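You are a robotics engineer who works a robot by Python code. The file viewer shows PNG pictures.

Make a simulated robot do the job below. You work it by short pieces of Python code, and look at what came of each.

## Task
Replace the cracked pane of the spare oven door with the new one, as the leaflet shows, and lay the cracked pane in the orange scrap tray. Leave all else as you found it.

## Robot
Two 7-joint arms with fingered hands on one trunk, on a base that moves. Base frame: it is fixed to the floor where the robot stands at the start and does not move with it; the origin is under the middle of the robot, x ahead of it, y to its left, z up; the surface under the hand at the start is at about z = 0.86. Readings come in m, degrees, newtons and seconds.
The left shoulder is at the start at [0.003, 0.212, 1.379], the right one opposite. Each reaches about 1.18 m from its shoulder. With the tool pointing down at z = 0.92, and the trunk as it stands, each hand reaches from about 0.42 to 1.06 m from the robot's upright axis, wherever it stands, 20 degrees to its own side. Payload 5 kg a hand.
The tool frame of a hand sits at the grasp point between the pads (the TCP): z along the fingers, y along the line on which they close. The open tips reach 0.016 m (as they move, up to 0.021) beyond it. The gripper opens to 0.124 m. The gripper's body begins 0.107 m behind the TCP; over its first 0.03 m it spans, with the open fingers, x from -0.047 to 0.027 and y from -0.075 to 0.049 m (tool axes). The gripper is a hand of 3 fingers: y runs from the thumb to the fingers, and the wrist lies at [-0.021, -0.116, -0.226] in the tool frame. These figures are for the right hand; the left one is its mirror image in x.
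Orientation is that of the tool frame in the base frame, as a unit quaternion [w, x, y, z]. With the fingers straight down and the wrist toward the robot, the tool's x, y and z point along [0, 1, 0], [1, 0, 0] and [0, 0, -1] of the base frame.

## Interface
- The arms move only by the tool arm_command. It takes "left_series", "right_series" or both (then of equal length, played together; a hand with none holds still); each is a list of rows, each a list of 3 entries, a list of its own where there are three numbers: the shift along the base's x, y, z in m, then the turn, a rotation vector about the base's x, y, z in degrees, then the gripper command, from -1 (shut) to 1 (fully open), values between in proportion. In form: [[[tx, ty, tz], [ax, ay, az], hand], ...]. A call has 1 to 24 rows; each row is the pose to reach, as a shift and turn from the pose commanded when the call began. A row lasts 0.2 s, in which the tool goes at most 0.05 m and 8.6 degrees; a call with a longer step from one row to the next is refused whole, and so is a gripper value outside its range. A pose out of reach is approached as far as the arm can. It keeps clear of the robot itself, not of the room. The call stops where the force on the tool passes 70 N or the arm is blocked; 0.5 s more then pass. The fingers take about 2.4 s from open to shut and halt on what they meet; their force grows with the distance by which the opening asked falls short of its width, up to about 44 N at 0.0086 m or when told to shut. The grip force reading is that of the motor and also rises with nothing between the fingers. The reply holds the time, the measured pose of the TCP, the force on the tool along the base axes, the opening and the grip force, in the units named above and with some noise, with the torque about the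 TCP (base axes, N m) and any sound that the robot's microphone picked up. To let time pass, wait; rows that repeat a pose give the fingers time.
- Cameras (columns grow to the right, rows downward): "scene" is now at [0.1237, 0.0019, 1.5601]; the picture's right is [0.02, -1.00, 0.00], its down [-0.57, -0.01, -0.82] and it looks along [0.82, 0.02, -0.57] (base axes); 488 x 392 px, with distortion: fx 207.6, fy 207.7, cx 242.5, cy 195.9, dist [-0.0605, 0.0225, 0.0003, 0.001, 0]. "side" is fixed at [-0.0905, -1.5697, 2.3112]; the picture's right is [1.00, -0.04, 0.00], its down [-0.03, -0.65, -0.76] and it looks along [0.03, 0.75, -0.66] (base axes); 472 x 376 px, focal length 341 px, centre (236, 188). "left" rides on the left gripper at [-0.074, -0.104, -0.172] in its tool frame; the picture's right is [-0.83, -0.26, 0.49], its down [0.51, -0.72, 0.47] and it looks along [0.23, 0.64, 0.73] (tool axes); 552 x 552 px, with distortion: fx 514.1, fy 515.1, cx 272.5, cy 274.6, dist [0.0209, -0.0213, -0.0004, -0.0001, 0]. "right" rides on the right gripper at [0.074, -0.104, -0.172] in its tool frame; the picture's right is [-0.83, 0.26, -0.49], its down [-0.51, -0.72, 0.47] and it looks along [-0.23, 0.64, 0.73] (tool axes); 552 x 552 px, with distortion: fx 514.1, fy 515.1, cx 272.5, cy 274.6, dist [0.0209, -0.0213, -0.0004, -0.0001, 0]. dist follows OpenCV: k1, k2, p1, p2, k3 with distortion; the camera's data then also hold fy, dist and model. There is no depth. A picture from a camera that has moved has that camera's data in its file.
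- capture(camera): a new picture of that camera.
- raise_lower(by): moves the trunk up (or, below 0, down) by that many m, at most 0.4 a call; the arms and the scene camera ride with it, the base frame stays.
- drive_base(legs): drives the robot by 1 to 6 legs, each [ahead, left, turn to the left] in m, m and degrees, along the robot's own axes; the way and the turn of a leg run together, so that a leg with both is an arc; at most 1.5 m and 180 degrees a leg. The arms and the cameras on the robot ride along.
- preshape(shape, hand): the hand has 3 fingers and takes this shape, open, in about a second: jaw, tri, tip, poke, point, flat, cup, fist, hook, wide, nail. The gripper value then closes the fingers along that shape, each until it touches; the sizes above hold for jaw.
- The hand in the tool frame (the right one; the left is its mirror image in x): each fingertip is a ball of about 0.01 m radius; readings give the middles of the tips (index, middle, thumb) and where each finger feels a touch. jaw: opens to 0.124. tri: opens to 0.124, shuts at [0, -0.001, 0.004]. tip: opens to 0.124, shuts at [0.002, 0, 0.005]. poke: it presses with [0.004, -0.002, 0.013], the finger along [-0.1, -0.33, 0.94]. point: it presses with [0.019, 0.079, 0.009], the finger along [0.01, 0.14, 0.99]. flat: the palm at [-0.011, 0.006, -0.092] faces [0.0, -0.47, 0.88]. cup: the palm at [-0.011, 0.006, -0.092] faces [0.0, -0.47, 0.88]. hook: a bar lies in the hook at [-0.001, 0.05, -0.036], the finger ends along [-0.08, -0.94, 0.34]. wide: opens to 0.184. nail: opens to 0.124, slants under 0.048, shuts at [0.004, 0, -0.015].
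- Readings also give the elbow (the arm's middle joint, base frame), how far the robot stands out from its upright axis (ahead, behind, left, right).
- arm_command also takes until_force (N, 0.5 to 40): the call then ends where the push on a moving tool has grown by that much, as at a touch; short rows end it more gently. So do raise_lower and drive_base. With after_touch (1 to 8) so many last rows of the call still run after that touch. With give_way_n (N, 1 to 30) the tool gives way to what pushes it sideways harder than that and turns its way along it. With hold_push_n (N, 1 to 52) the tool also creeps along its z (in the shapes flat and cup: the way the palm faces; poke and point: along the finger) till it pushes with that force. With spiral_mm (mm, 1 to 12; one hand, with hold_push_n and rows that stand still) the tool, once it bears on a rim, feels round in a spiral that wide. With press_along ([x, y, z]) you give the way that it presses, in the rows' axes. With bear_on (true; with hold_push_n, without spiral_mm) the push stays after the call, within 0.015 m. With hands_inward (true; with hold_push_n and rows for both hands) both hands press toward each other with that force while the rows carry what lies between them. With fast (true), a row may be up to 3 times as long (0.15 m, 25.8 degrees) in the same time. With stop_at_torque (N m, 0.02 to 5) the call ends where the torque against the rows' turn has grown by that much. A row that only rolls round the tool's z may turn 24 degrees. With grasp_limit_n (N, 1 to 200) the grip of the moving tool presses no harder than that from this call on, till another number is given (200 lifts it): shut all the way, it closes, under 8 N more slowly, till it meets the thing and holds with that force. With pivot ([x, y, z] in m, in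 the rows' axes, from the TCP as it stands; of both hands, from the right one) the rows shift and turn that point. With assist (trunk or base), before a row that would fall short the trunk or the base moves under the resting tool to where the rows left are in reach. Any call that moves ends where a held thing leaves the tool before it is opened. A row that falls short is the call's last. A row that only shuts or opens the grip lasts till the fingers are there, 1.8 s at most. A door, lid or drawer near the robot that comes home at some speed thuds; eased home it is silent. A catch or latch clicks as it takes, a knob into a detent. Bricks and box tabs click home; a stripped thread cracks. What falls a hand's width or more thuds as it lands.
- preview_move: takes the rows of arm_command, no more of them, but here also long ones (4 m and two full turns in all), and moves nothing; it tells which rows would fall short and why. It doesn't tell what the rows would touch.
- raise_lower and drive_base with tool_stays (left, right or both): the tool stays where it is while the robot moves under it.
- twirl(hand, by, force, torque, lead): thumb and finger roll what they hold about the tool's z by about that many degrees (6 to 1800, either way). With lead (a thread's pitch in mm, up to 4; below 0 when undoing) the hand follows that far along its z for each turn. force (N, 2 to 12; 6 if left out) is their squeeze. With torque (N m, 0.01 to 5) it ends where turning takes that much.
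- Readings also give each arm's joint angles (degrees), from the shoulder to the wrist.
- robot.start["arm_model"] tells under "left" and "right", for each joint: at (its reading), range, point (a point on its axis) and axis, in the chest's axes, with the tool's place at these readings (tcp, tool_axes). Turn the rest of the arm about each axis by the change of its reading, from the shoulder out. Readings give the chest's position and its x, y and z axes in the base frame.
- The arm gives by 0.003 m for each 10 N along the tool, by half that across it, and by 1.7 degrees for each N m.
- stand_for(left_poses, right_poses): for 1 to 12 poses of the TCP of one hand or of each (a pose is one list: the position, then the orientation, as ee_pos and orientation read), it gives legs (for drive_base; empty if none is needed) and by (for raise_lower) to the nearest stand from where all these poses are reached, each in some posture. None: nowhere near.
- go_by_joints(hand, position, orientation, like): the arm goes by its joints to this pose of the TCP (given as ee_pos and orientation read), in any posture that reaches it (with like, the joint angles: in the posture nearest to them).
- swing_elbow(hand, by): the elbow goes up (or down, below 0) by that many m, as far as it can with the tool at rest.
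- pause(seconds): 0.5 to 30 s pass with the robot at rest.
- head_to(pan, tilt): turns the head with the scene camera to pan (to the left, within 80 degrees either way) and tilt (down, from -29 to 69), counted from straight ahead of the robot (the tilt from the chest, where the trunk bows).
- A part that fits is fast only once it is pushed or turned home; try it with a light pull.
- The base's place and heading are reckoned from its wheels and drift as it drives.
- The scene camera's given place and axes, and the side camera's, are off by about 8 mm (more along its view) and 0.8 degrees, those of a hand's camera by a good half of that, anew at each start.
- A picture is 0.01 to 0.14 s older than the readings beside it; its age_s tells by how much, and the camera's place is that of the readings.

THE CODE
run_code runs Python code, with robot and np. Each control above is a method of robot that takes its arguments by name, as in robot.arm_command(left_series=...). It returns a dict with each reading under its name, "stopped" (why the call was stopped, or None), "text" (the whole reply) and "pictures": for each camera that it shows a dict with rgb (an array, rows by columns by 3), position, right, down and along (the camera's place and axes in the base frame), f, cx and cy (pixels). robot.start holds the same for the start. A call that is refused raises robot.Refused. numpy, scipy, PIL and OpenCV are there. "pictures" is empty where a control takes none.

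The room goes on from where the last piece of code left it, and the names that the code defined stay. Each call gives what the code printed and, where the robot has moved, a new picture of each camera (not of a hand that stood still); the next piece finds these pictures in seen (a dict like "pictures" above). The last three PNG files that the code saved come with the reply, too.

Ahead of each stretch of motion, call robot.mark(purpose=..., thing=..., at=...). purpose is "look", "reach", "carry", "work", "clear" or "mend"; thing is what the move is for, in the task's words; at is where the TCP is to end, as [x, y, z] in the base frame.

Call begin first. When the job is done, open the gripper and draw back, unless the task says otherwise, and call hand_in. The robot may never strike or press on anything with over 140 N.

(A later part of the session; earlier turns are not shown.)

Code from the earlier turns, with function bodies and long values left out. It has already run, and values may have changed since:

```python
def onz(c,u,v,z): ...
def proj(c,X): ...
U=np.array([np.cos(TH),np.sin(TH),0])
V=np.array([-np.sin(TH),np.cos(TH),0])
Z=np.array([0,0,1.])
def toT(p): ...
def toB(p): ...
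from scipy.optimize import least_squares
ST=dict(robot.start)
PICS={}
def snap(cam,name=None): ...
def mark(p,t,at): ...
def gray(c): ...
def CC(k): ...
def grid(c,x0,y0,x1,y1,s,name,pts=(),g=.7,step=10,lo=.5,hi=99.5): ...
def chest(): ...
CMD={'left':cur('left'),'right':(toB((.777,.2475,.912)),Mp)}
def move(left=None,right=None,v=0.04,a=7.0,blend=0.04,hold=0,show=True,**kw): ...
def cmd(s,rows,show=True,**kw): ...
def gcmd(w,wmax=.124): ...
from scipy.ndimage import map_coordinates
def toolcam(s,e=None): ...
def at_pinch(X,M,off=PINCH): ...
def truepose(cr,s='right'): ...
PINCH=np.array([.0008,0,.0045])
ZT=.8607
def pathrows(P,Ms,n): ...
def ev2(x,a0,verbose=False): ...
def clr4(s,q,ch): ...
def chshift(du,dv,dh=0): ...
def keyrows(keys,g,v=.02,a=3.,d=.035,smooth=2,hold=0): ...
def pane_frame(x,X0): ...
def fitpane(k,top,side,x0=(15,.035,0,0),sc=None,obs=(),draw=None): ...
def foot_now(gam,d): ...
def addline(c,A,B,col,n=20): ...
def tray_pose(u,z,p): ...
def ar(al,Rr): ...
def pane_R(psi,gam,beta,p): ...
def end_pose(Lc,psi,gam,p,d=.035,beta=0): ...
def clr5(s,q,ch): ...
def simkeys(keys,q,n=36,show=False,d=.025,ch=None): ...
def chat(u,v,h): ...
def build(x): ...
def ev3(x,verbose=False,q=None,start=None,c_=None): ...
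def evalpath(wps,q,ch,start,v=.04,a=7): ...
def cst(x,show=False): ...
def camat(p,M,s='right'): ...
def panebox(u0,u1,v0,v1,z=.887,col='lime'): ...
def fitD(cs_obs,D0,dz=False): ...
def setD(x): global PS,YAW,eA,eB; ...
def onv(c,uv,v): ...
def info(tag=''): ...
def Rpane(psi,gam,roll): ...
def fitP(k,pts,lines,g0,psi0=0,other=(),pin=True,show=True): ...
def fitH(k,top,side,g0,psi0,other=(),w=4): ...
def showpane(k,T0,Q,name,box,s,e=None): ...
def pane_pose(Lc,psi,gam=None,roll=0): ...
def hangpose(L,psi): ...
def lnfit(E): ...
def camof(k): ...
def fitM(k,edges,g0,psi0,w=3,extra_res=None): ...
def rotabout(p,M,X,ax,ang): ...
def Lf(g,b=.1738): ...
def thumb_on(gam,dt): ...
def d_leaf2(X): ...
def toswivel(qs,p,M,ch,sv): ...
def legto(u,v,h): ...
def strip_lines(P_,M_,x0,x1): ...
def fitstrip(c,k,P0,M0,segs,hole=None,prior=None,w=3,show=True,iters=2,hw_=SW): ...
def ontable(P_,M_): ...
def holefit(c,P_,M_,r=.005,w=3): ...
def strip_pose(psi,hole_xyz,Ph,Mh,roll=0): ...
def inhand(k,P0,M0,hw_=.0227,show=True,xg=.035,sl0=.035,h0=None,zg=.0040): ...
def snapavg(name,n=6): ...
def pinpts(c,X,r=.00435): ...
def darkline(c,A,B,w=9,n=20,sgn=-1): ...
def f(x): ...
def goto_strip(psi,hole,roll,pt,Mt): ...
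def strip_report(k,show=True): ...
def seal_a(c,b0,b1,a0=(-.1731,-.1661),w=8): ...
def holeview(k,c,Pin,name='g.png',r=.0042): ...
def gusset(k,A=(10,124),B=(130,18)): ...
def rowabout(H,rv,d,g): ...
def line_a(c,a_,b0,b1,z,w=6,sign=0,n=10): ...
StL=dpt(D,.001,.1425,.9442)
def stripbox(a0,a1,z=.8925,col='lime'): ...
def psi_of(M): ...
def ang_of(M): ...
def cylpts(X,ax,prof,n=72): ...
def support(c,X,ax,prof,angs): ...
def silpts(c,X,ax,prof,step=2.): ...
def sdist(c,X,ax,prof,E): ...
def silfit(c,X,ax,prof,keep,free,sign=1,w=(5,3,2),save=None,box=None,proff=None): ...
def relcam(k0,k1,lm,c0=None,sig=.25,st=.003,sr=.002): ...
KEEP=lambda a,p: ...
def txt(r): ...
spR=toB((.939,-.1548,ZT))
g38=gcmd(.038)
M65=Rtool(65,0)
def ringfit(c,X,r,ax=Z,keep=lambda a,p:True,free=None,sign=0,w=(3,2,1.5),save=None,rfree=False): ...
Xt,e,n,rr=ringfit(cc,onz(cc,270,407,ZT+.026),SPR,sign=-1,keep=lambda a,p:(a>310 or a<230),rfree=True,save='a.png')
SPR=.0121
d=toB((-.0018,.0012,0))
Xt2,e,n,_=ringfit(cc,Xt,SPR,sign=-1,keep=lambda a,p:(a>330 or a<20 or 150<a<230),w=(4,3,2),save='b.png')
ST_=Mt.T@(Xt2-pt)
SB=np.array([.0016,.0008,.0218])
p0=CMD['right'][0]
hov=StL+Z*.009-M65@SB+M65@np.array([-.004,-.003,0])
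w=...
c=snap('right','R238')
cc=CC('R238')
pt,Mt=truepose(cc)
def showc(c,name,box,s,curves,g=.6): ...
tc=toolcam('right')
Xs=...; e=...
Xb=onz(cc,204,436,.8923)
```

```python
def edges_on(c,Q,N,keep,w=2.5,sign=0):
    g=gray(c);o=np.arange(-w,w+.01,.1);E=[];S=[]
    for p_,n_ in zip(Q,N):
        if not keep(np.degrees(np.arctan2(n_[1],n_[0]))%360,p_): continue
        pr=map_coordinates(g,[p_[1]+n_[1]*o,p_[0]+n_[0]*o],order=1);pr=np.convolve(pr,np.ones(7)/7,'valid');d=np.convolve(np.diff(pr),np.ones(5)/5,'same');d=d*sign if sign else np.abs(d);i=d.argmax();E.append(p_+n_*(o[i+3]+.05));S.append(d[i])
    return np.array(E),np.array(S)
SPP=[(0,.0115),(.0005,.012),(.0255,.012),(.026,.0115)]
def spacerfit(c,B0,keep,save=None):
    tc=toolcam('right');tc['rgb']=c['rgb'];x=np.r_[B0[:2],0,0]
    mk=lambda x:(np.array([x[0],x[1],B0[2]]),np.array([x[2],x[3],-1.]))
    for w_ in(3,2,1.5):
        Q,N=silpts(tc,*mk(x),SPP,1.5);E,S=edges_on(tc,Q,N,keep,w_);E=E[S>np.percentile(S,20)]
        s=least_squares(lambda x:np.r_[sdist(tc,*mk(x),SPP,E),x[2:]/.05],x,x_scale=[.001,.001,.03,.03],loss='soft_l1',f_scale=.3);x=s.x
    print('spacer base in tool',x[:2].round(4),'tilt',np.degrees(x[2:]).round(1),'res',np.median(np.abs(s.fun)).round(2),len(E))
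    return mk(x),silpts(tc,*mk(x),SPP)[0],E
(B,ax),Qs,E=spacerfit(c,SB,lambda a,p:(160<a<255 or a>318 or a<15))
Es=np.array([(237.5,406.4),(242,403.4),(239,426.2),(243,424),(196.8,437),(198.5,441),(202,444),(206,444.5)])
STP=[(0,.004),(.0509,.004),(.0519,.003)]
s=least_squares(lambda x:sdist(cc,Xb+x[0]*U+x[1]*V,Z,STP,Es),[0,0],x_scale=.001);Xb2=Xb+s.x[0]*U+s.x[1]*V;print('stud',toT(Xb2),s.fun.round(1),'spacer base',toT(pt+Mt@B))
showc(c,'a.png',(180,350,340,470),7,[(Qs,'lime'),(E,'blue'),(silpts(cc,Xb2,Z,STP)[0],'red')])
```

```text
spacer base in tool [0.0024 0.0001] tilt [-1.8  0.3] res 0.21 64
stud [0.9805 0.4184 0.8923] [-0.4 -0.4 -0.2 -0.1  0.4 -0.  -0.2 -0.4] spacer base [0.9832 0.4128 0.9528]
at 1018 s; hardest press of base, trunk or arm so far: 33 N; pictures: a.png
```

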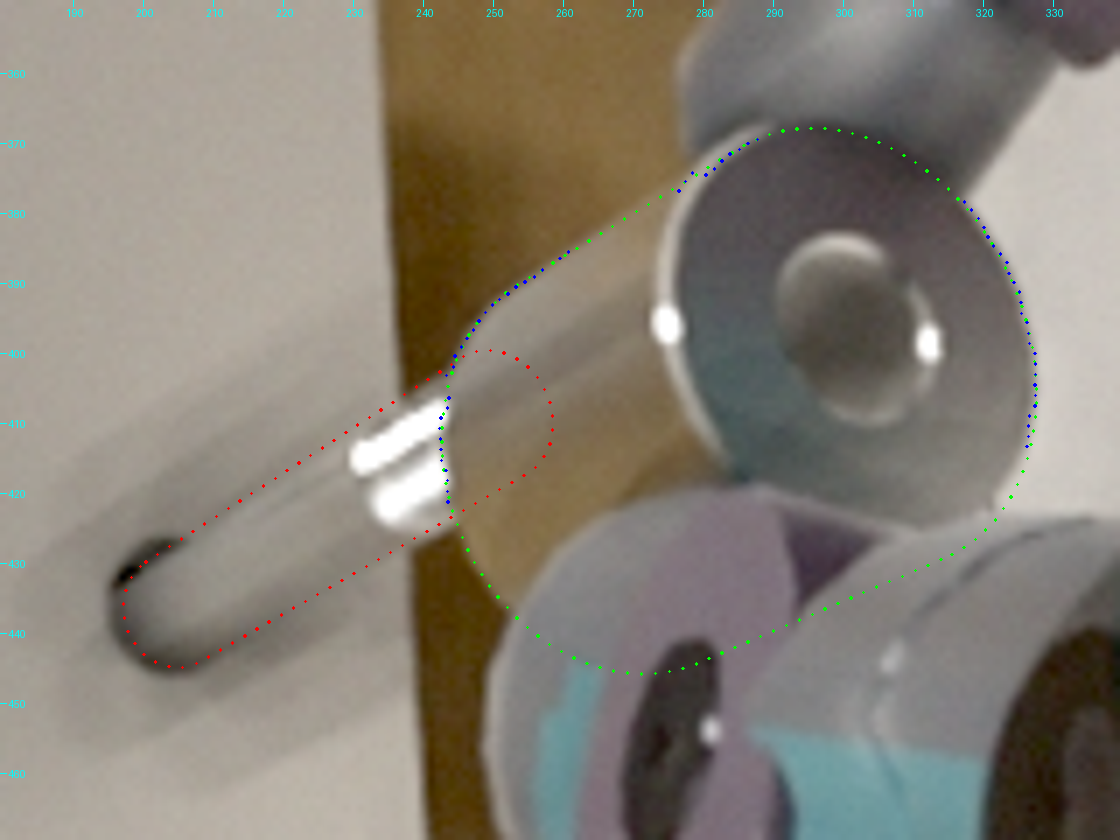

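```python
SB=np.array([B[0],B[1]+.0003,.0218]);stL=np.r_[Xb2[:2],.9442]
tgt=stL+Z*.0035-M65@SB+toB((0,.0005,0))
r=move(right=[(tgt,M65,-1)],v=.004,hold=4)
c=snap('right','R239');cc=CC('R239');info();pt,Mt=truepose(cc);print('cmd',toT(CMD['right'][0]),'true',toT(pt),ang_of(Mt))
LM3=[(154,331,.8923),(233,339,.8923),(200,432,.8923),(124,352,.884),(146,109,.881),(137,337,.872)]
c1=relcam('R238','R239',LM3);pt,Mt=truepose(c1);print('spacer base',toT(pt+Mt@SB),'stud',toT(stL))
showc(c,'a.png',(180,350,340,470),7,[(Qs,'lime'),(silpts(c1,Xb2,Z,STP)[0],'red')])
```

```text
t 1019.2 stopped: None {}
  right T [0.9832 0.4154 0.9692] F [ 0.3 -1.1  0.5] w 0.019 gf 12.5 q [89.5, 18.0, -101.4, 66.4, 83.1, -38.1, 9.3] elb [ 0.782 -0.09   1.312]
  extra {'left_mean force': [0.14, -0.21, -0.11], 'right_mean force': [-0.02, 0.08, -0.6], 'right_touch': [[0.0018, 0.0118, 0.0045], None, [0.001, -0.0099, 0.0033]], 'hardest press of base, trunk or arm so far': '33 N'}
 F [ 0.3 -1.1  0.5] tq [ 0.01  0.02 -0.02] w 0.019 gf 12.5
  tips [[1.6, 18.3, 4.3], [-13.7, -2.5, -70.8], [0.2, -18.2, 2.2]] touch rel [[0.2, -6.5, 0.2], None, [0.8, 8.3, 1.1]] torque [ 0.01  0.02 -0.02]
cmd [0.9825 0.4175 0.9695] true [0.9835 0.4151 0.9681] (np.float64(65.6), array([ 0.2, -0.1,  0. ]))
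  relcam q [0.99 1.   1.   0.96 1.   0.99] dx [-0.8  0.6  0.1] rot [ 0.08 -0.05 -0.03] res 0.3
spacer base [0.9808 0.4173 0.9466] stud [0.9805 0.4184 0.9442]
at 1019 s; hardest press of base, trunk or arm so far: 33 N; pictures: scene, right, side, a.png
```

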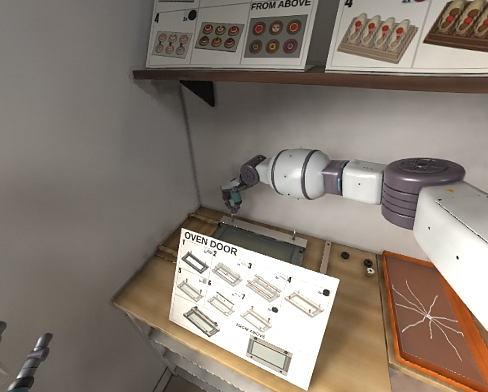

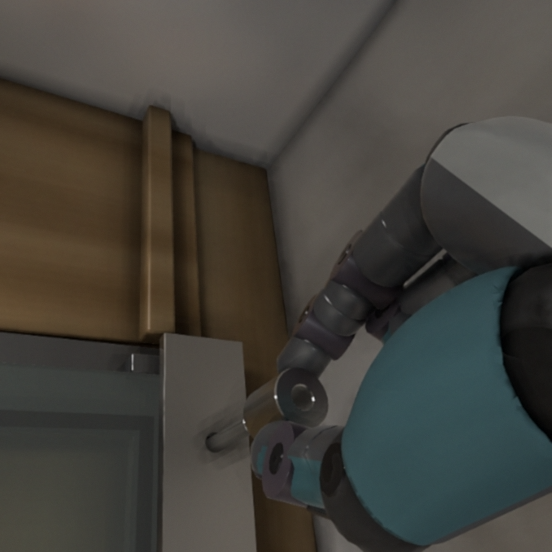

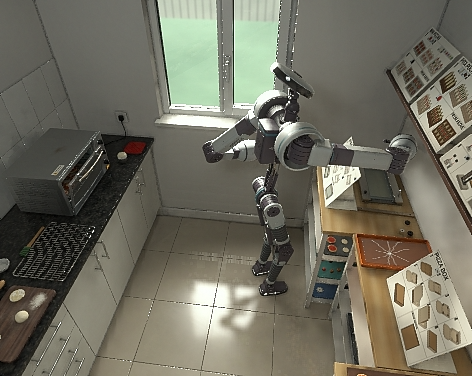

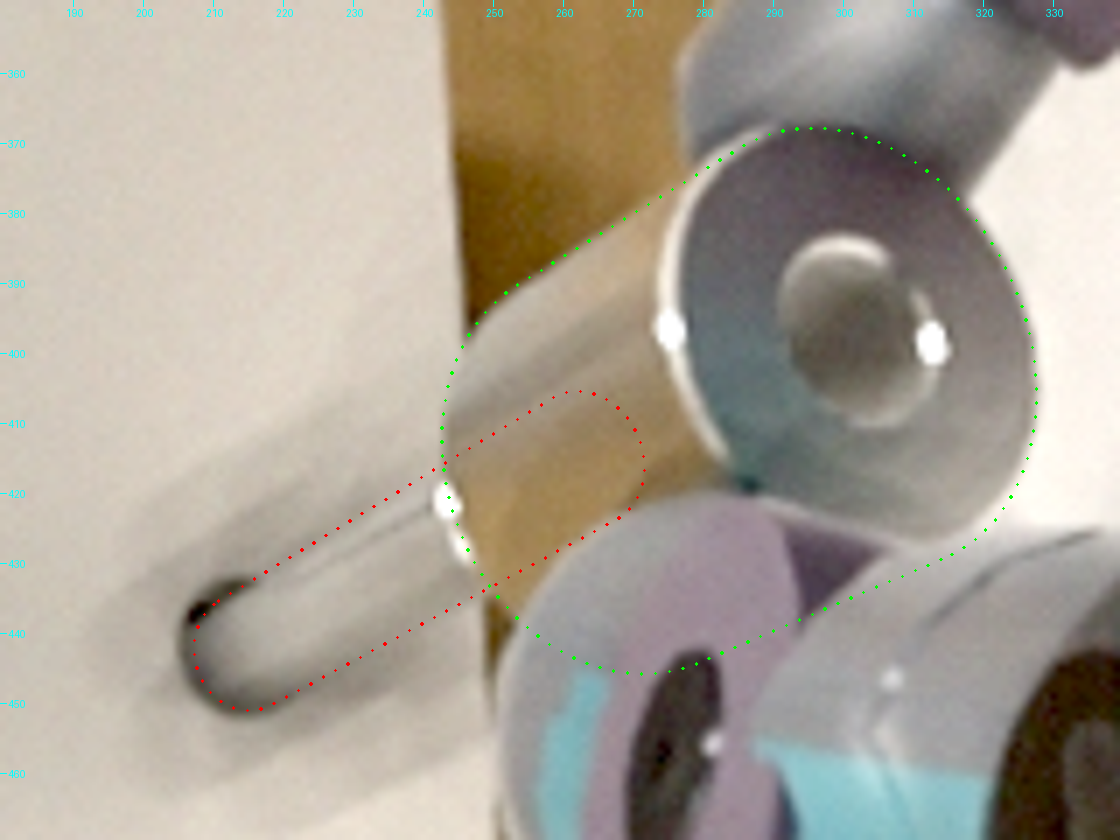

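```python
d=toB((-.0002,.0007,0))
zs=[.0005,.002,.0035,.005,.007,.010,.014,.019,.024,.029,.034,.039,.044,.049,.053,.056,.058]
r=cmd('right',[[d-Z*z,[0,0,0],-1] for z in zs],until_force=3);txt(r);info()
c=snap('right','R240');cc=CC('R240');grid(c,200,340,360,480,6,'a.png',g=.6)
```

```text
t 1020.7 stopped: stopped in row 5 (right hand): the force on the tool changed by as much as was asked; the commanded pose now lies on the row's line, as far along as the tool got {}
  right T [0.9851 0.4151 0.9662] F [0.2 0.2 1.6] w 0.0194 gf 11.8 q [89.2, 18.0, -101.2, 66.2, 82.8, -38.1, 9.2] elb [ 0.783 -0.091  1.308]
  extra {'right_touch': [[0.002, 0.0125, 0.0048], None, [0.001, -0.0106, 0.0021]], 'hardest press of base, trunk or arm so far': '33 N'}
['clock: 1020.7', 'hardest press of base, trunk or arm so far: 33 N', "stopped in row 5 (right hand): the force on the tool changed by as much as was asked; the commanded pose now lies on the row's line, as far along as the tool got"]
 F [0.2 0.2 1.6] tq [-0.03 -0.01  0.  ] w 0.0194 gf 11.8
  tips [[2.8, 18.5, 5.7], [-13.7, -2.5, -70.8], [1.0, -18.5, 2.9]] touch rel [[-0.8, -6.0, -0.9], None, [0.0, 7.9, -0.8]] torque [-0.03 -0.01  0.  ]
at 1021 s; hardest press of base, trunk or arm so far: 33 N; pictures: scene, right, side, a.png
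```

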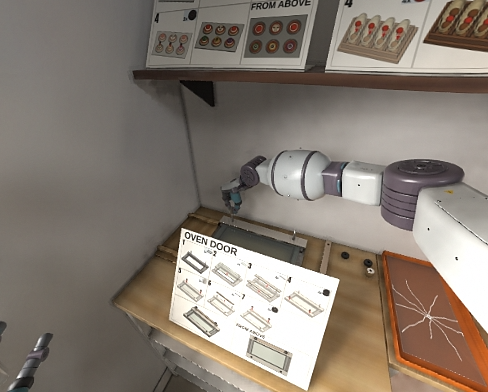

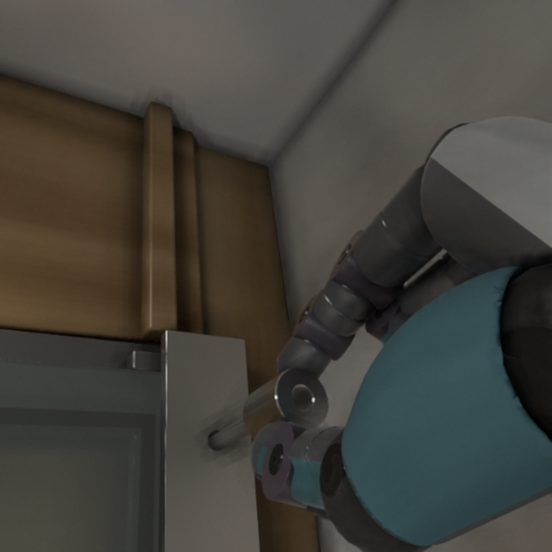

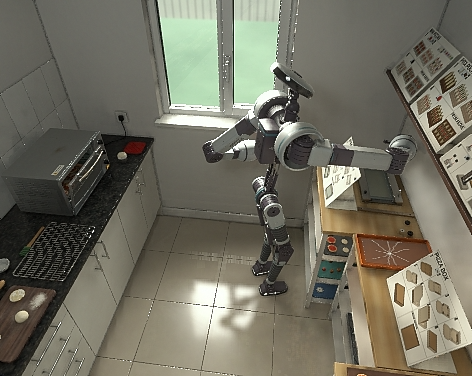

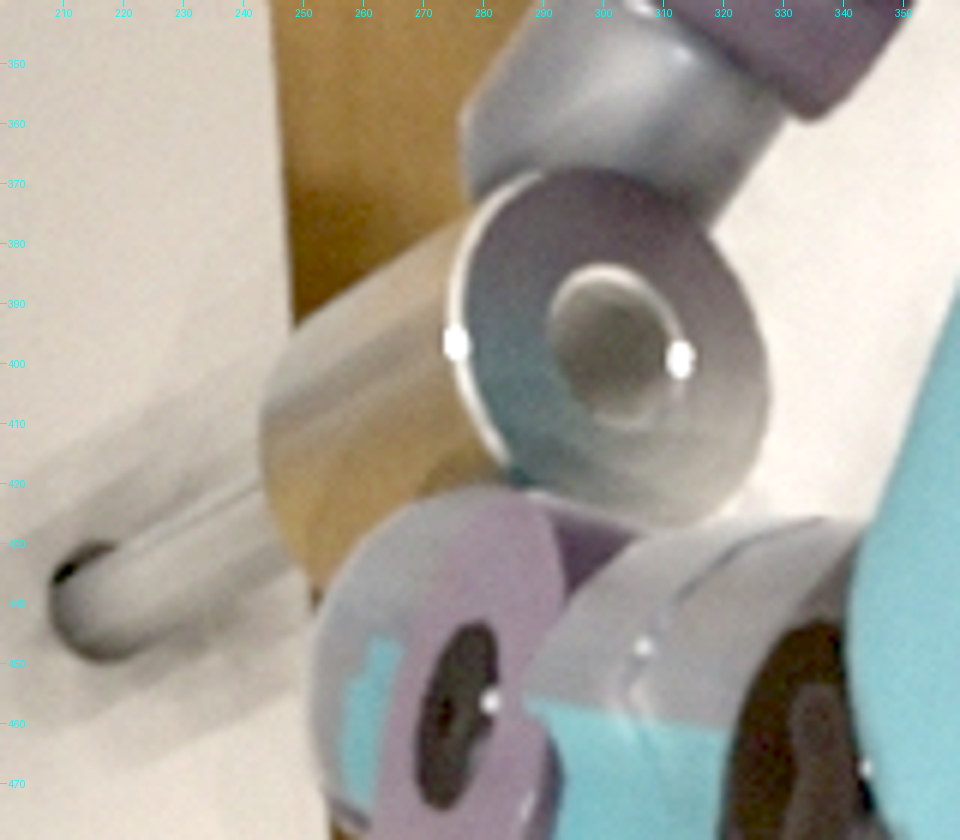

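```python
(B,ax),Qs,E=spacerfit(c,SB,lambda a,p:(160<a<255 or a>318 or a<15))
c1=relcam('R238','R240',LM3);pt,Mt=truepose(c1);sb=pt+Mt@B;print('spacer base',toT(sb),'stud',toT(stL))
def at_touch(c1,Xbase,sb,ztop=.9442):
    "move the stud along the view ray of its foot until its top is level with sb"
    o=np.array(c1['position']);dz=sb[2]-ztop;X=o+(Xbase-o)*(1+dz/(Xbase[2]-o[2]));d=X-sb;d[2]=0;return d
print(toT(at_touch(c1,Xb2,sb)),'cmd',toT(CMD['right'][0]))
showc(c,'a.png',(180,350,340,470),7,[(Qs,'lime'),(E,'blue'),(silpts(c1,Xb2,Z,STP)[0],'red')])
```

```text
spacer base in tool [ 0.0025 -0.0001] tilt [-2.8  1.2] res 0.28 64
  relcam q [0.9  1.   0.99 0.94 1.   0.99] dx [-1.1 -0.5  0.6] rot [0.01 0.06 0.11] res 0.62
spacer base [0.9806 0.4166 0.9433] stud [0.9805 0.4184 0.9442]
[0.0003 0.002  0.    ] cmd [0.9851 0.4151 0.9662]
at 1021 s; hardest press of base, trunk or arm so far: 33 N; pictures: a.png
```

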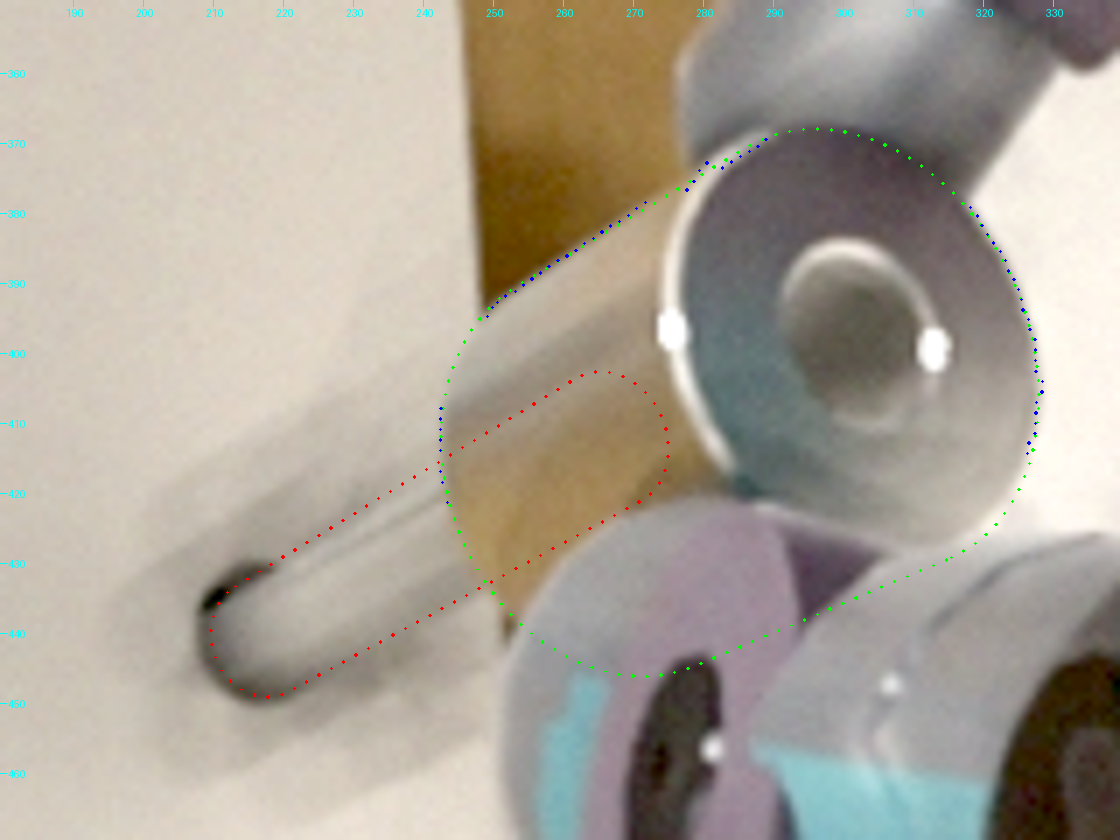

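```python
rows=[[toB((a_*.001,b_*.001,0)),[0,0,0],-1] for a_,b_ in((.1,.8),(.2,1.6),(.3,2.2),(.3,2.2),(.3,2.2),(.3,2.2))]
r=cmd('right',rows,hold_push_n=2.5);txt(r);info()
c=snap('right','R241');(B,ax),Qs,E=spacerfit(c,SB,lambda a,p:(160<a<255 or a>318 or a<15))
c1=relcam('R238','R241',LM3);pt,Mt=truepose(c1);sb=pt+Mt@B;print('spacer base',toT(sb),'stud',toT(stL))
showc(c,'a.png',(180,350,340,470),7,[(Qs,'lime'),(E,'blue'),(silpts(c1,Xb2,Z,STP)[0],'red')])
```

```text
t 1022.3 stopped: None {}
  right T [0.9857 0.4171 0.9615] F [ 0.2 -0.1 -1. ] w 0.0194 gf 11.9 q [88.9, 17.6, -101.2, 65.6, 82.8, -37.9, 9.0] elb [ 0.782 -0.088  1.309]
  extra {'left_mean force': [0.12, 0.01, -0.2], 'right_mean force': [0.15, -0.14, -0.38], 'right_touch': [[0.0013, 0.0117, 0.0044], None, [0.0014, -0.01, 0.0037]], 'hardest press of base, trunk or arm so far': '33 N'}
['clock: 1022.3', 'hardest press of base, trunk or arm so far: 33 N']
 F [ 0.2 -0.1 -1. ] tq [ 0.06  0.   -0.02] w 0.0194 gf 11.9
  tips [[2.8, 18.5, 5.7], [-13.7, -2.5, -70.8], [1.0, -18.5, 2.9]] touch rel [[-1.5, -6.8, -1.3], None, [0.4, 8.5, 0.8]] torque [ 0.06  0.   -0.02]
spacer base in tool [ 0.0022 -0.0005] tilt [-1.3  3. ] res 0.15 64
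  relcam q [0.98 1.   0.99 0.96 1.   0.99] dx [-0.2 -0.3 -1.9] rot [ 0.01 -0.    0.09] res 0.36
spacer base [0.9808 0.4184 0.9398] stud [0.9805 0.4184 0.9442]
at 1022 s; hardest press of base, trunk or arm so far: 33 N; pictures: scene, right, side, a.png
```

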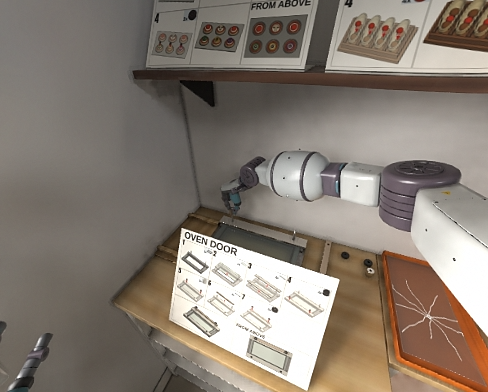

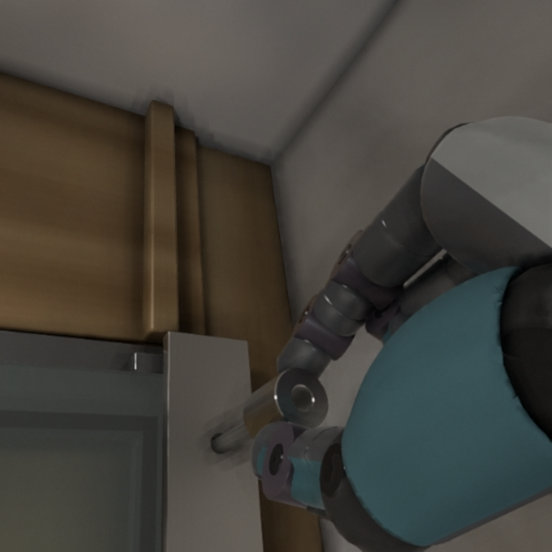

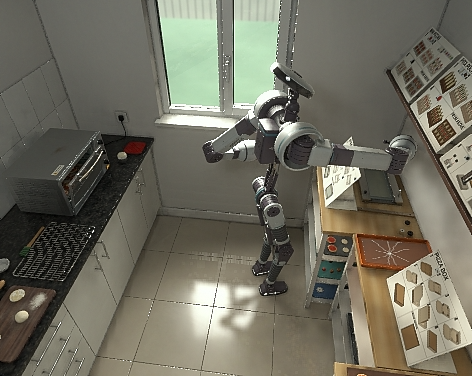

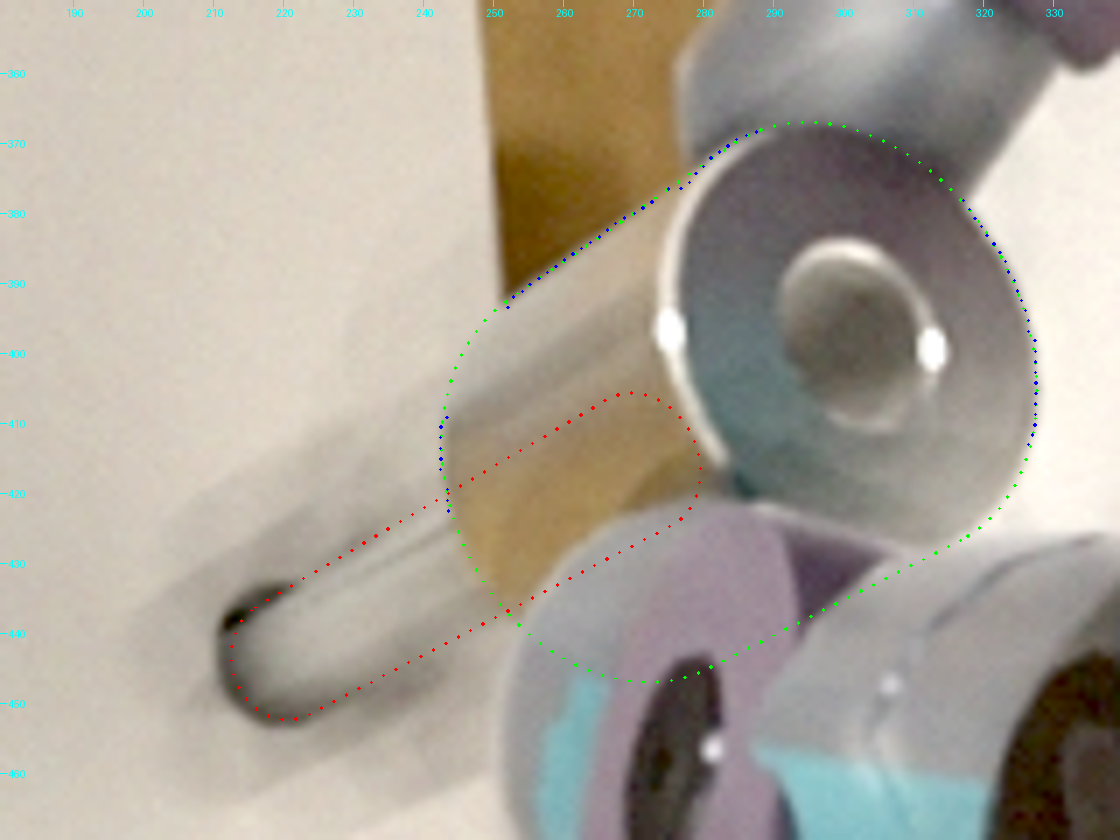

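```python
zs=[.004,.009,.014,.019,.024,.029,.034,.039,.043,.046,.048,.050,.052]
r=cmd('right',[[-Z*z,[0,0,0],-1] for z in zs],until_force=5);txt(r);info()
c=snap('right','R242');grid(c,200,340,360,480,6,'a.png',g=.6)
```

```text
t 1025.7 stopped: stopped in row 13 (right hand): the force on the tool changed by as much as was asked; the commanded pose now lies on the row's line, as far along as the tool got {}
  right T [0.9828 0.4176 0.9134] F [0.9 0.7 2.1] w 0.0203 gf 12.3 q [85.6, 16.2, -101.8, 62.5, 82.1, -35.1, 7.6] elb [ 0.778 -0.077  1.28 ]
  extra {'right_touch': [[0.0013, 0.0116, 0.0045], None, [0.0008, -0.01, 0.0027]], 'hardest press of base, trunk or arm so far': '33 N'}
['clock: 1025.7', 'hardest press of base, trunk or arm so far: 33 N', "stopped in row 13 (right hand): the force on the tool changed by as much as was asked; the commanded pose now lies on the row's line, as far along as the tool got"]
 F [0.9 0.7 2.1] tq [ 0.02 -0.03  0.03] w 0.0203 gf 12.3
  tips [[2.8, 18.5, 5.7], [-13.7, -2.5, -70.8], [-0.6, -20.0, 3.3]] touch rel [[-1.5, -6.9, -1.2], None, [1.4, 10.0, -0.6]] torque [ 0.02 -0.03  0.03]
at 1026 s; hardest press of base, trunk or arm so far: 33 N; pictures: scene, right, side, a.png
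```

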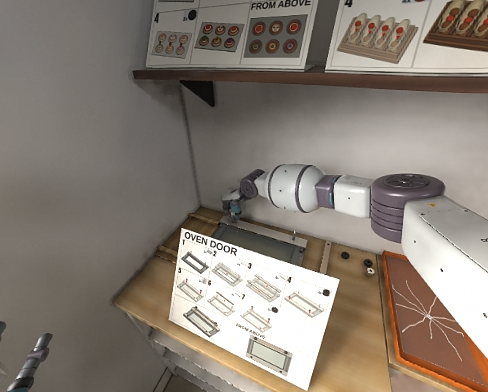

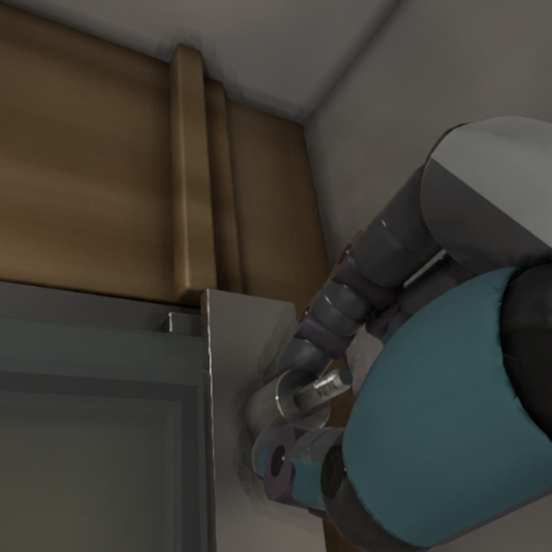

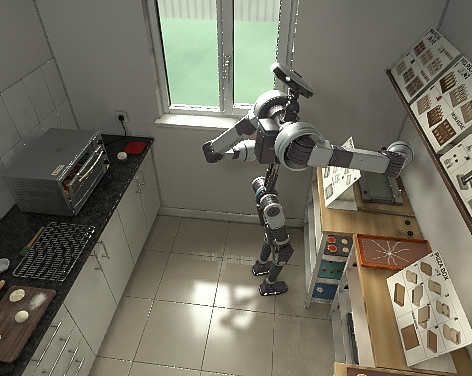

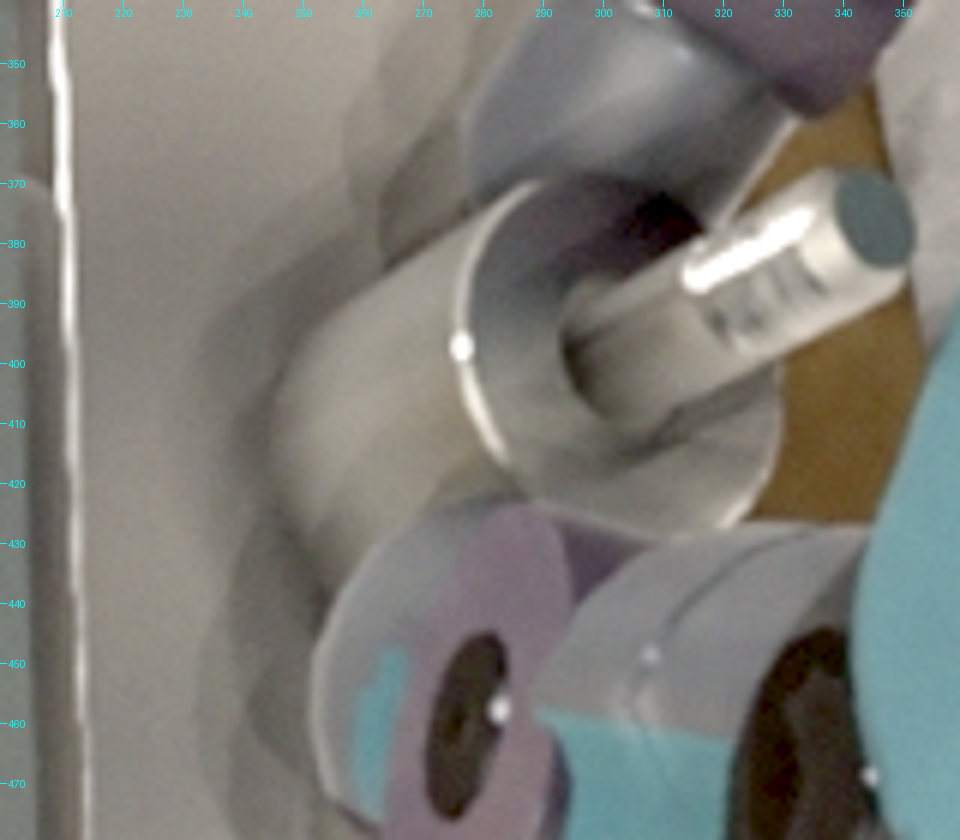

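```python
p0=CMD['right'][0];mark('clear','left spacer',p0+Z*.06)
r=cmd('right',[[[0,0,0],[0,0,0],g38]],show=False)
hov=at_pinch(spR+toB((.0006,.0004,0))+Z*.040,M65)
w=[(p0+Z*.06,M65,g38),(toB((.95,.25,.985)),M65,g38),(hov+Z*.06+V*.06,M65,g38),(hov+Z*.015,M65,g38),(hov,M65,g38)]
print(evalpath(w,np.array(ST['right_joint angles']),chest(),CMD['right'],v=.045))
mark('reach','right spacer',at_pinch(spR+Z*.0186,M65))
r=move(right=w,v=.045,blend=.02,hold=3)
c=snap('right','R243');cc=CC('R243');info();pt,Mt=truepose(cc);print('cmd',toT(CMD['right'][0]),'true',toT(pt),ang_of(Mt))
grid(c,200,330,380,510,5,'a.png',[(*proj(cc,spR+Z*.026)[0],'red')],g=.6)
```

```text
(16, {'rear': (0.032, 'finger'), 'shelf': (0.069, 'upper')}, 40, [85, 76, -107, 98, 106, -29, -35], 108)
t 1031.2 stopped: None {}
  right T [ 0.9412 -0.1517  0.9053] F [ 0.1 -0.9 -0.1] w 0.0401 gf 0.1 q [83.7, 76.2, -105.3, 98.4, 105.2, -29.1, -35.1] elb [ 0.617 -0.527  1.336]
  extra {'left_mean force': [-0.02, -0.13, -0.1], 'right_mean force': [0.17, -0.17, -0.32], 'hardest press of base, trunk or arm so far': '33 N'}
 F [ 0.1 -0.9 -0.1] tq [0.02 0.01 0.02] w 0.0401 gf 0.1
  tips [[1.9, 29.0, 4.6], [-13.6, -4.4, -56.7], [-0.3, -30.3, 2.5]] touch rel None torque [0.02 0.01 0.02]
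cmd [ 0.9412 -0.1546  0.9057] true [ 0.9408 -0.1522  0.9058] (np.float64(65.0), array([-0.2,  0. , -0. ]))
at 1031 s; hardest press of base, trunk or arm so far: 33 N; pictures: scene, right, side, a.png
```

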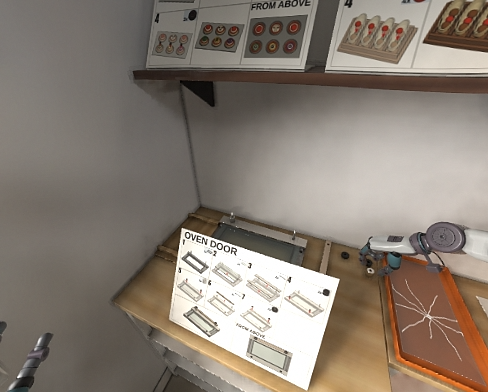

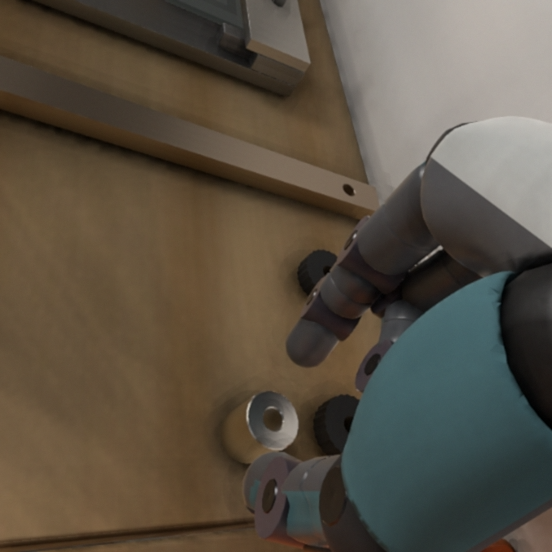

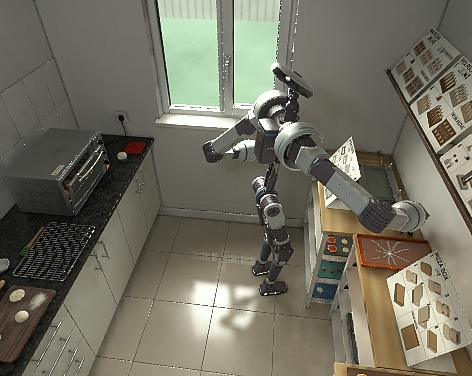

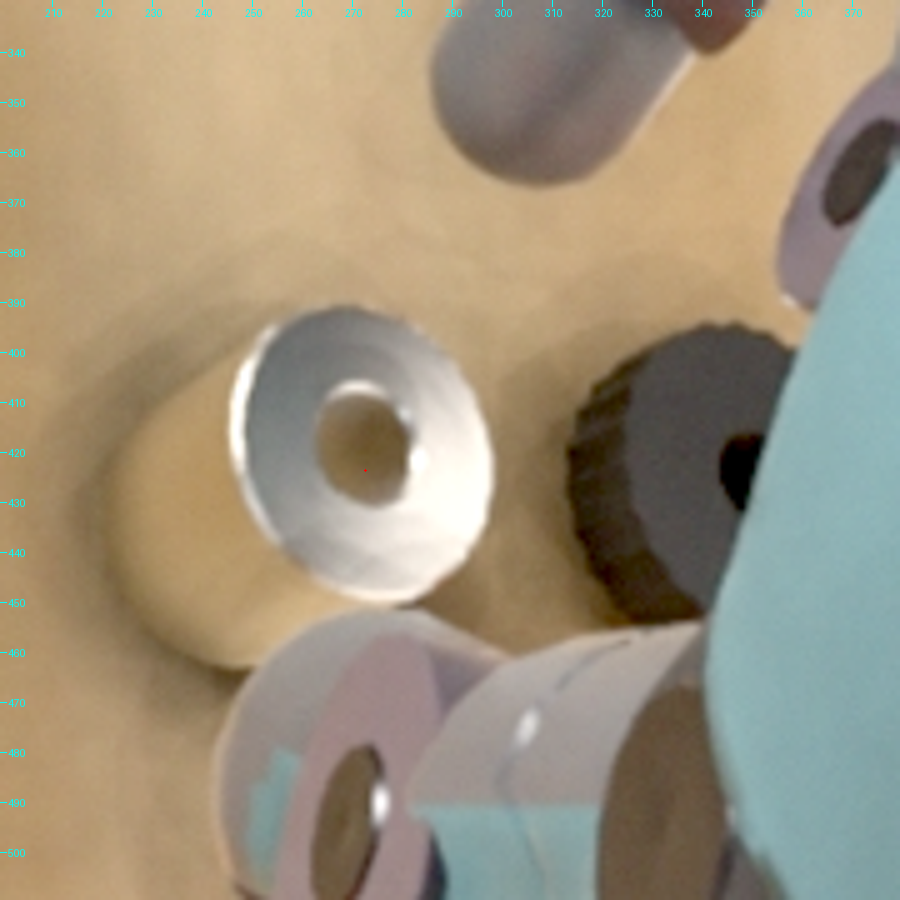

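```python
K1=lambda a,p:(a>310 or a<230)
Xt,e,n,_=ringfit(cc,onz(cc,272,419,ZT+.026),SPR,sign=-1,keep=K1);print(toT(Xt),e,n)
tgt=at_pinch(np.r_[Xt[:2],ZT+.0186],M65)+toB((-.001,-.001,0))
r=move(right=[(tgt+Z*.014,M65,g38),(tgt,M65,gcmd(.032))],v=.012,blend=.004,hold=1)
c=snap('right','R244');cc=CC('R244');pt,Mt=truepose(cc)
Xt2,e,n,_=ringfit(cc,Xt,SPR,sign=-1,keep=lambda a,p:(a>330 or a<20 or 150<a<230),w=(5,3,2),save='a.png');off=Xt2-(pt+Mt@PINCH);off[2]=0;print(toT(Xt2),e,'true',toT(pt),'off',toT(off))
if e<.5 and np.linalg.norm(off)<.005:
    d=off*.6
    r=cmd('right',[[d,[0,0,0],gcmd(.03)],[d,[0,0,0],gcmd(.027)],[d,[0,0,0],-1],[d,[0,0,0],-1]],grasp_limit_n=12)
    c=snap('right','R245');cc=CC('R245');pt,Mt=truepose(cc);info()
    Xt2,e,n,_=ringfit(cc,Xt,SPR,sign=-1,keep=lambda a,p:(a>330 or a<20 or 150<a<230),w=(4,3,2),save='b.png');ST_=Mt.T@(Xt2-pt);print(toT(Xt2),e,'true',toT(pt),'top in tool',ST_)
```

```text
[ 0.939  -0.1529  0.8867] 0.20961843414114867 96
t 1032.5 stopped: None {}
  right T [ 0.9406 -0.152   0.8837] F [0.8 0.7 0. ] w 0.0316 gf 0.0 q [81.5, 75.1, -105.2, 97.0, 106.0, -27.2, -36.6] elb [ 0.622 -0.523  1.327]
  extra {'hardest press of base, trunk or arm so far': '33 N'}
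[ 0.9399 -0.1523  0.8867] 0.2657480554981362 true [ 0.9408 -0.152   0.8843] off [-0.0002 -0.0007  0.    ]
t 1034.1 stopped: None {}
  right T [ 0.9414 -0.1515  0.8846] F [-0.3  0.4  1.2] w 0.0201 gf 12.1 q [81.5, 75.2, -105.1, 96.9, 106.2, -27.3, -36.9] elb [ 0.622 -0.523  1.327]
  extra {'left_mean force': [-0.16, -0.08, -0.06], 'right_mean force': [-0.35, -0.02, -0.08], 'right_touch': [[0.0029, 0.0126, 0.0053], None, [0.0009, -0.0123, 0.0029]], 'hardest press of base, trunk or arm so far': '33 N'}
 F [-0.3  0.4  1.2] tq [-0.    0.02  0.01] w 0.0201 gf 12.1
  tips [[3.1, 18.8, 4.1], [-12.8, -4.6, -67.3], [-0.5, -20.9, 3.0]] touch rel [[-0.2, -6.2, 1.2], None, [1.4, 8.6, -0.1]] torque [-0.    0.02  0.01]
[ 0.9392 -0.1516  0.8867] 0.25282301857018297 true [ 0.9406 -0.1527  0.8849] top in tool [ 0.0017  0.0004 -0.0018]
at 1034 s; hardest press of base, trunk or arm so far: 33 N; pictures: scene, right, side, a.png, b.png
```

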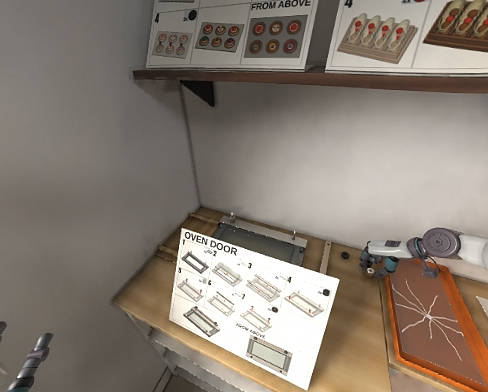

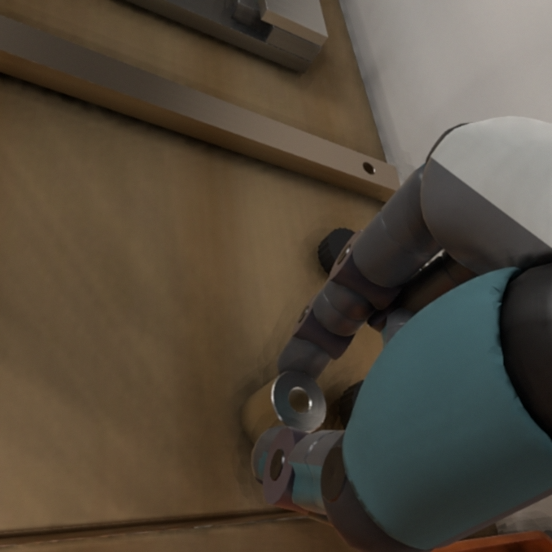

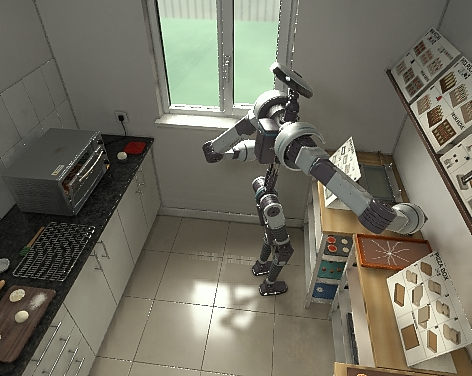

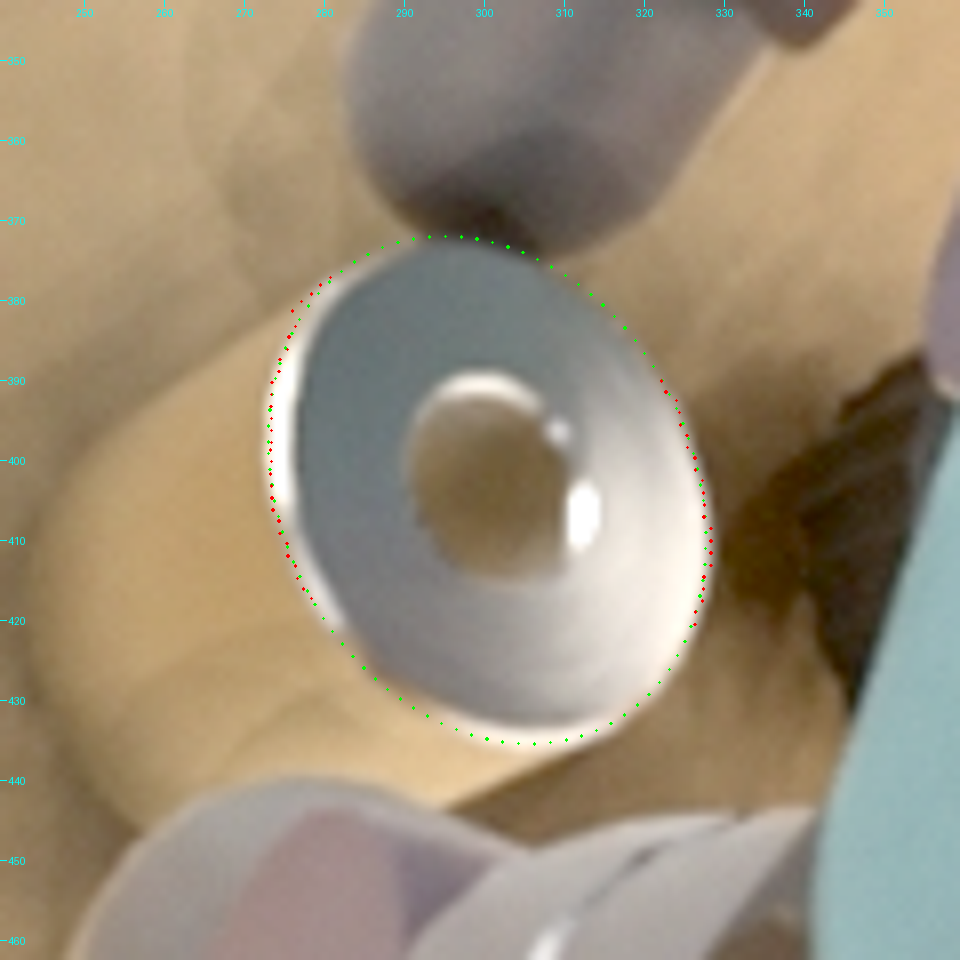

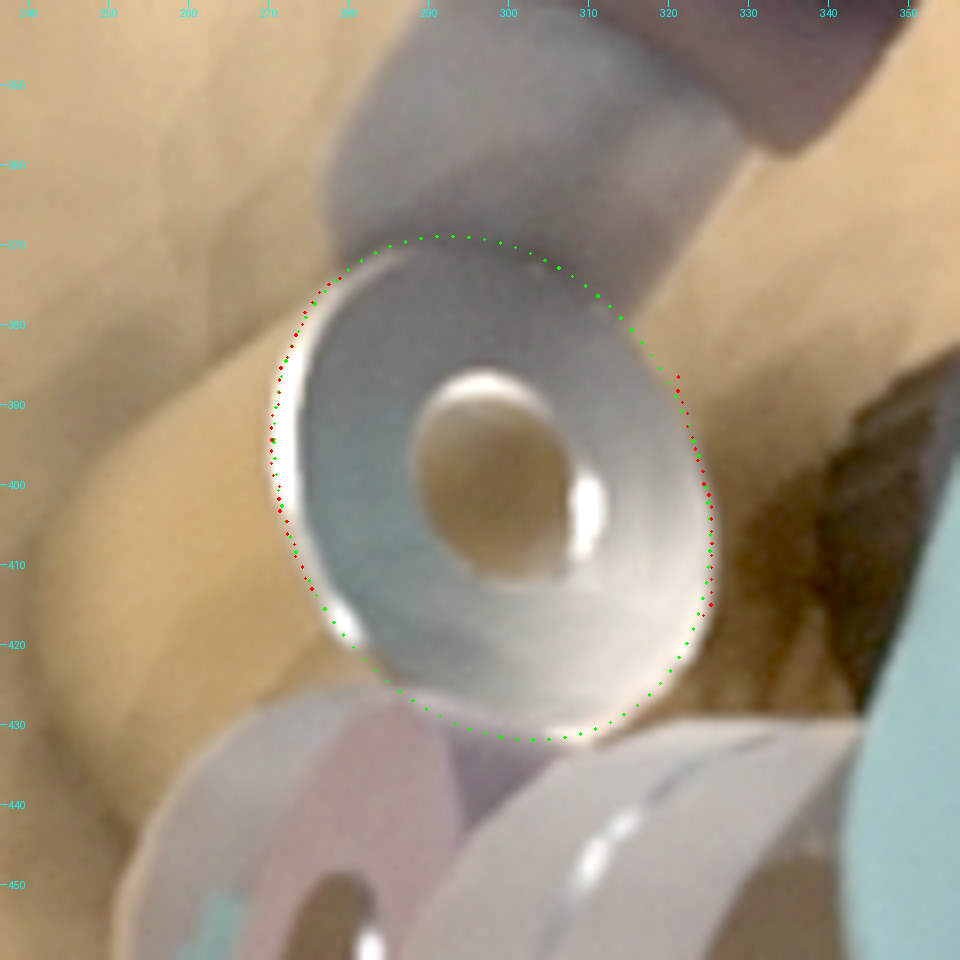

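```python
SB=np.array([.0022,.0,.0237]);p0=CMD['right'][0];stR=toB((.978,.1385,.9442))
hov=stR+Z*.007-M65@SB+M65@np.array([-.003,-.003,0])
w=[(p0+Z*.05,M65,-1),(toB((.95,-.04,.98)),M65,-1),(hov+Z*.012-V*.03-U*.004,M65,-1),(hov+Z*.005-V*.003,M65,-1),(hov,M65,-1)]
print(evalpath(w,np.array(ST['right_joint angles']),chest(),CMD['right']))
mark('carry','right spacer',stR-Z*.0519-M65@SB)
r=move(right=w,v=.035,blend=.025,hold=4)
c=snap('right','R246');cc=CC('R246');info();pt,Mt=truepose(cc);print('cmd',toT(CMD['right'][0]),'true',toT(pt),ang_of(Mt))
(B,ax),Qs,E=spacerfit(c,SB,lambda a,p:(160<a<255 or a>318 or a<15))
showc(c,'a.png',(180,350,340,470),7,[(Qs,'lime'),(E,'blue'),(silpts(cc,stR-Z*.0519,Z,STP)[0],'red')])
```

```text
(10, {'rear': (0.033, 'finger')}, 41, [91, 50, -104, 93, 84, -35, 3], 101)
t 1037.3 stopped: None {}
  right T [0.9833 0.1359 0.9745] F [0.2 0.  0.3] w 0.02 gf 11.9 q [91.8, 49.6, -104.5, 92.8, 83.9, -34.7, 2.7] elb [ 0.753 -0.349  1.34 ]
  extra {'left_mean force': [-0.06, 0.12, 0.13], 'right_mean force': [0.34, 0.46, -0.48], 'right_touch': [[0.003, 0.012, 0.0044], None, [0.001, -0.0114, 0.003]], 'hardest press of base, trunk or arm so far': '33 N'}
 F [0.2 0.  0.3] tq [-0.01 -0.04  0.  ] w 0.02 gf 11.9
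  tips [[3.1, 18.8, 4.1], [-12.6, -3.3, -71.5], [1.3, -20.5, 2.9]] touch rel [[-0.1, -6.8, 0.3], None, [-0.3, 9.1, 0.1]] torque [-0.01 -0.04  0.  ]
cmd [0.9814 0.1336 0.9749] true [0.983  0.1352 0.9739] (np.float64(64.9), array([-0.2,  0. , -0. ]))
spacer base in tool [ 0.0026 -0.0009] tilt [-1.6  0.7] res 0.29 64
at 1037 s; hardest press of base, trunk or arm so far: 33 N; pictures: scene, right, side, a.png
```

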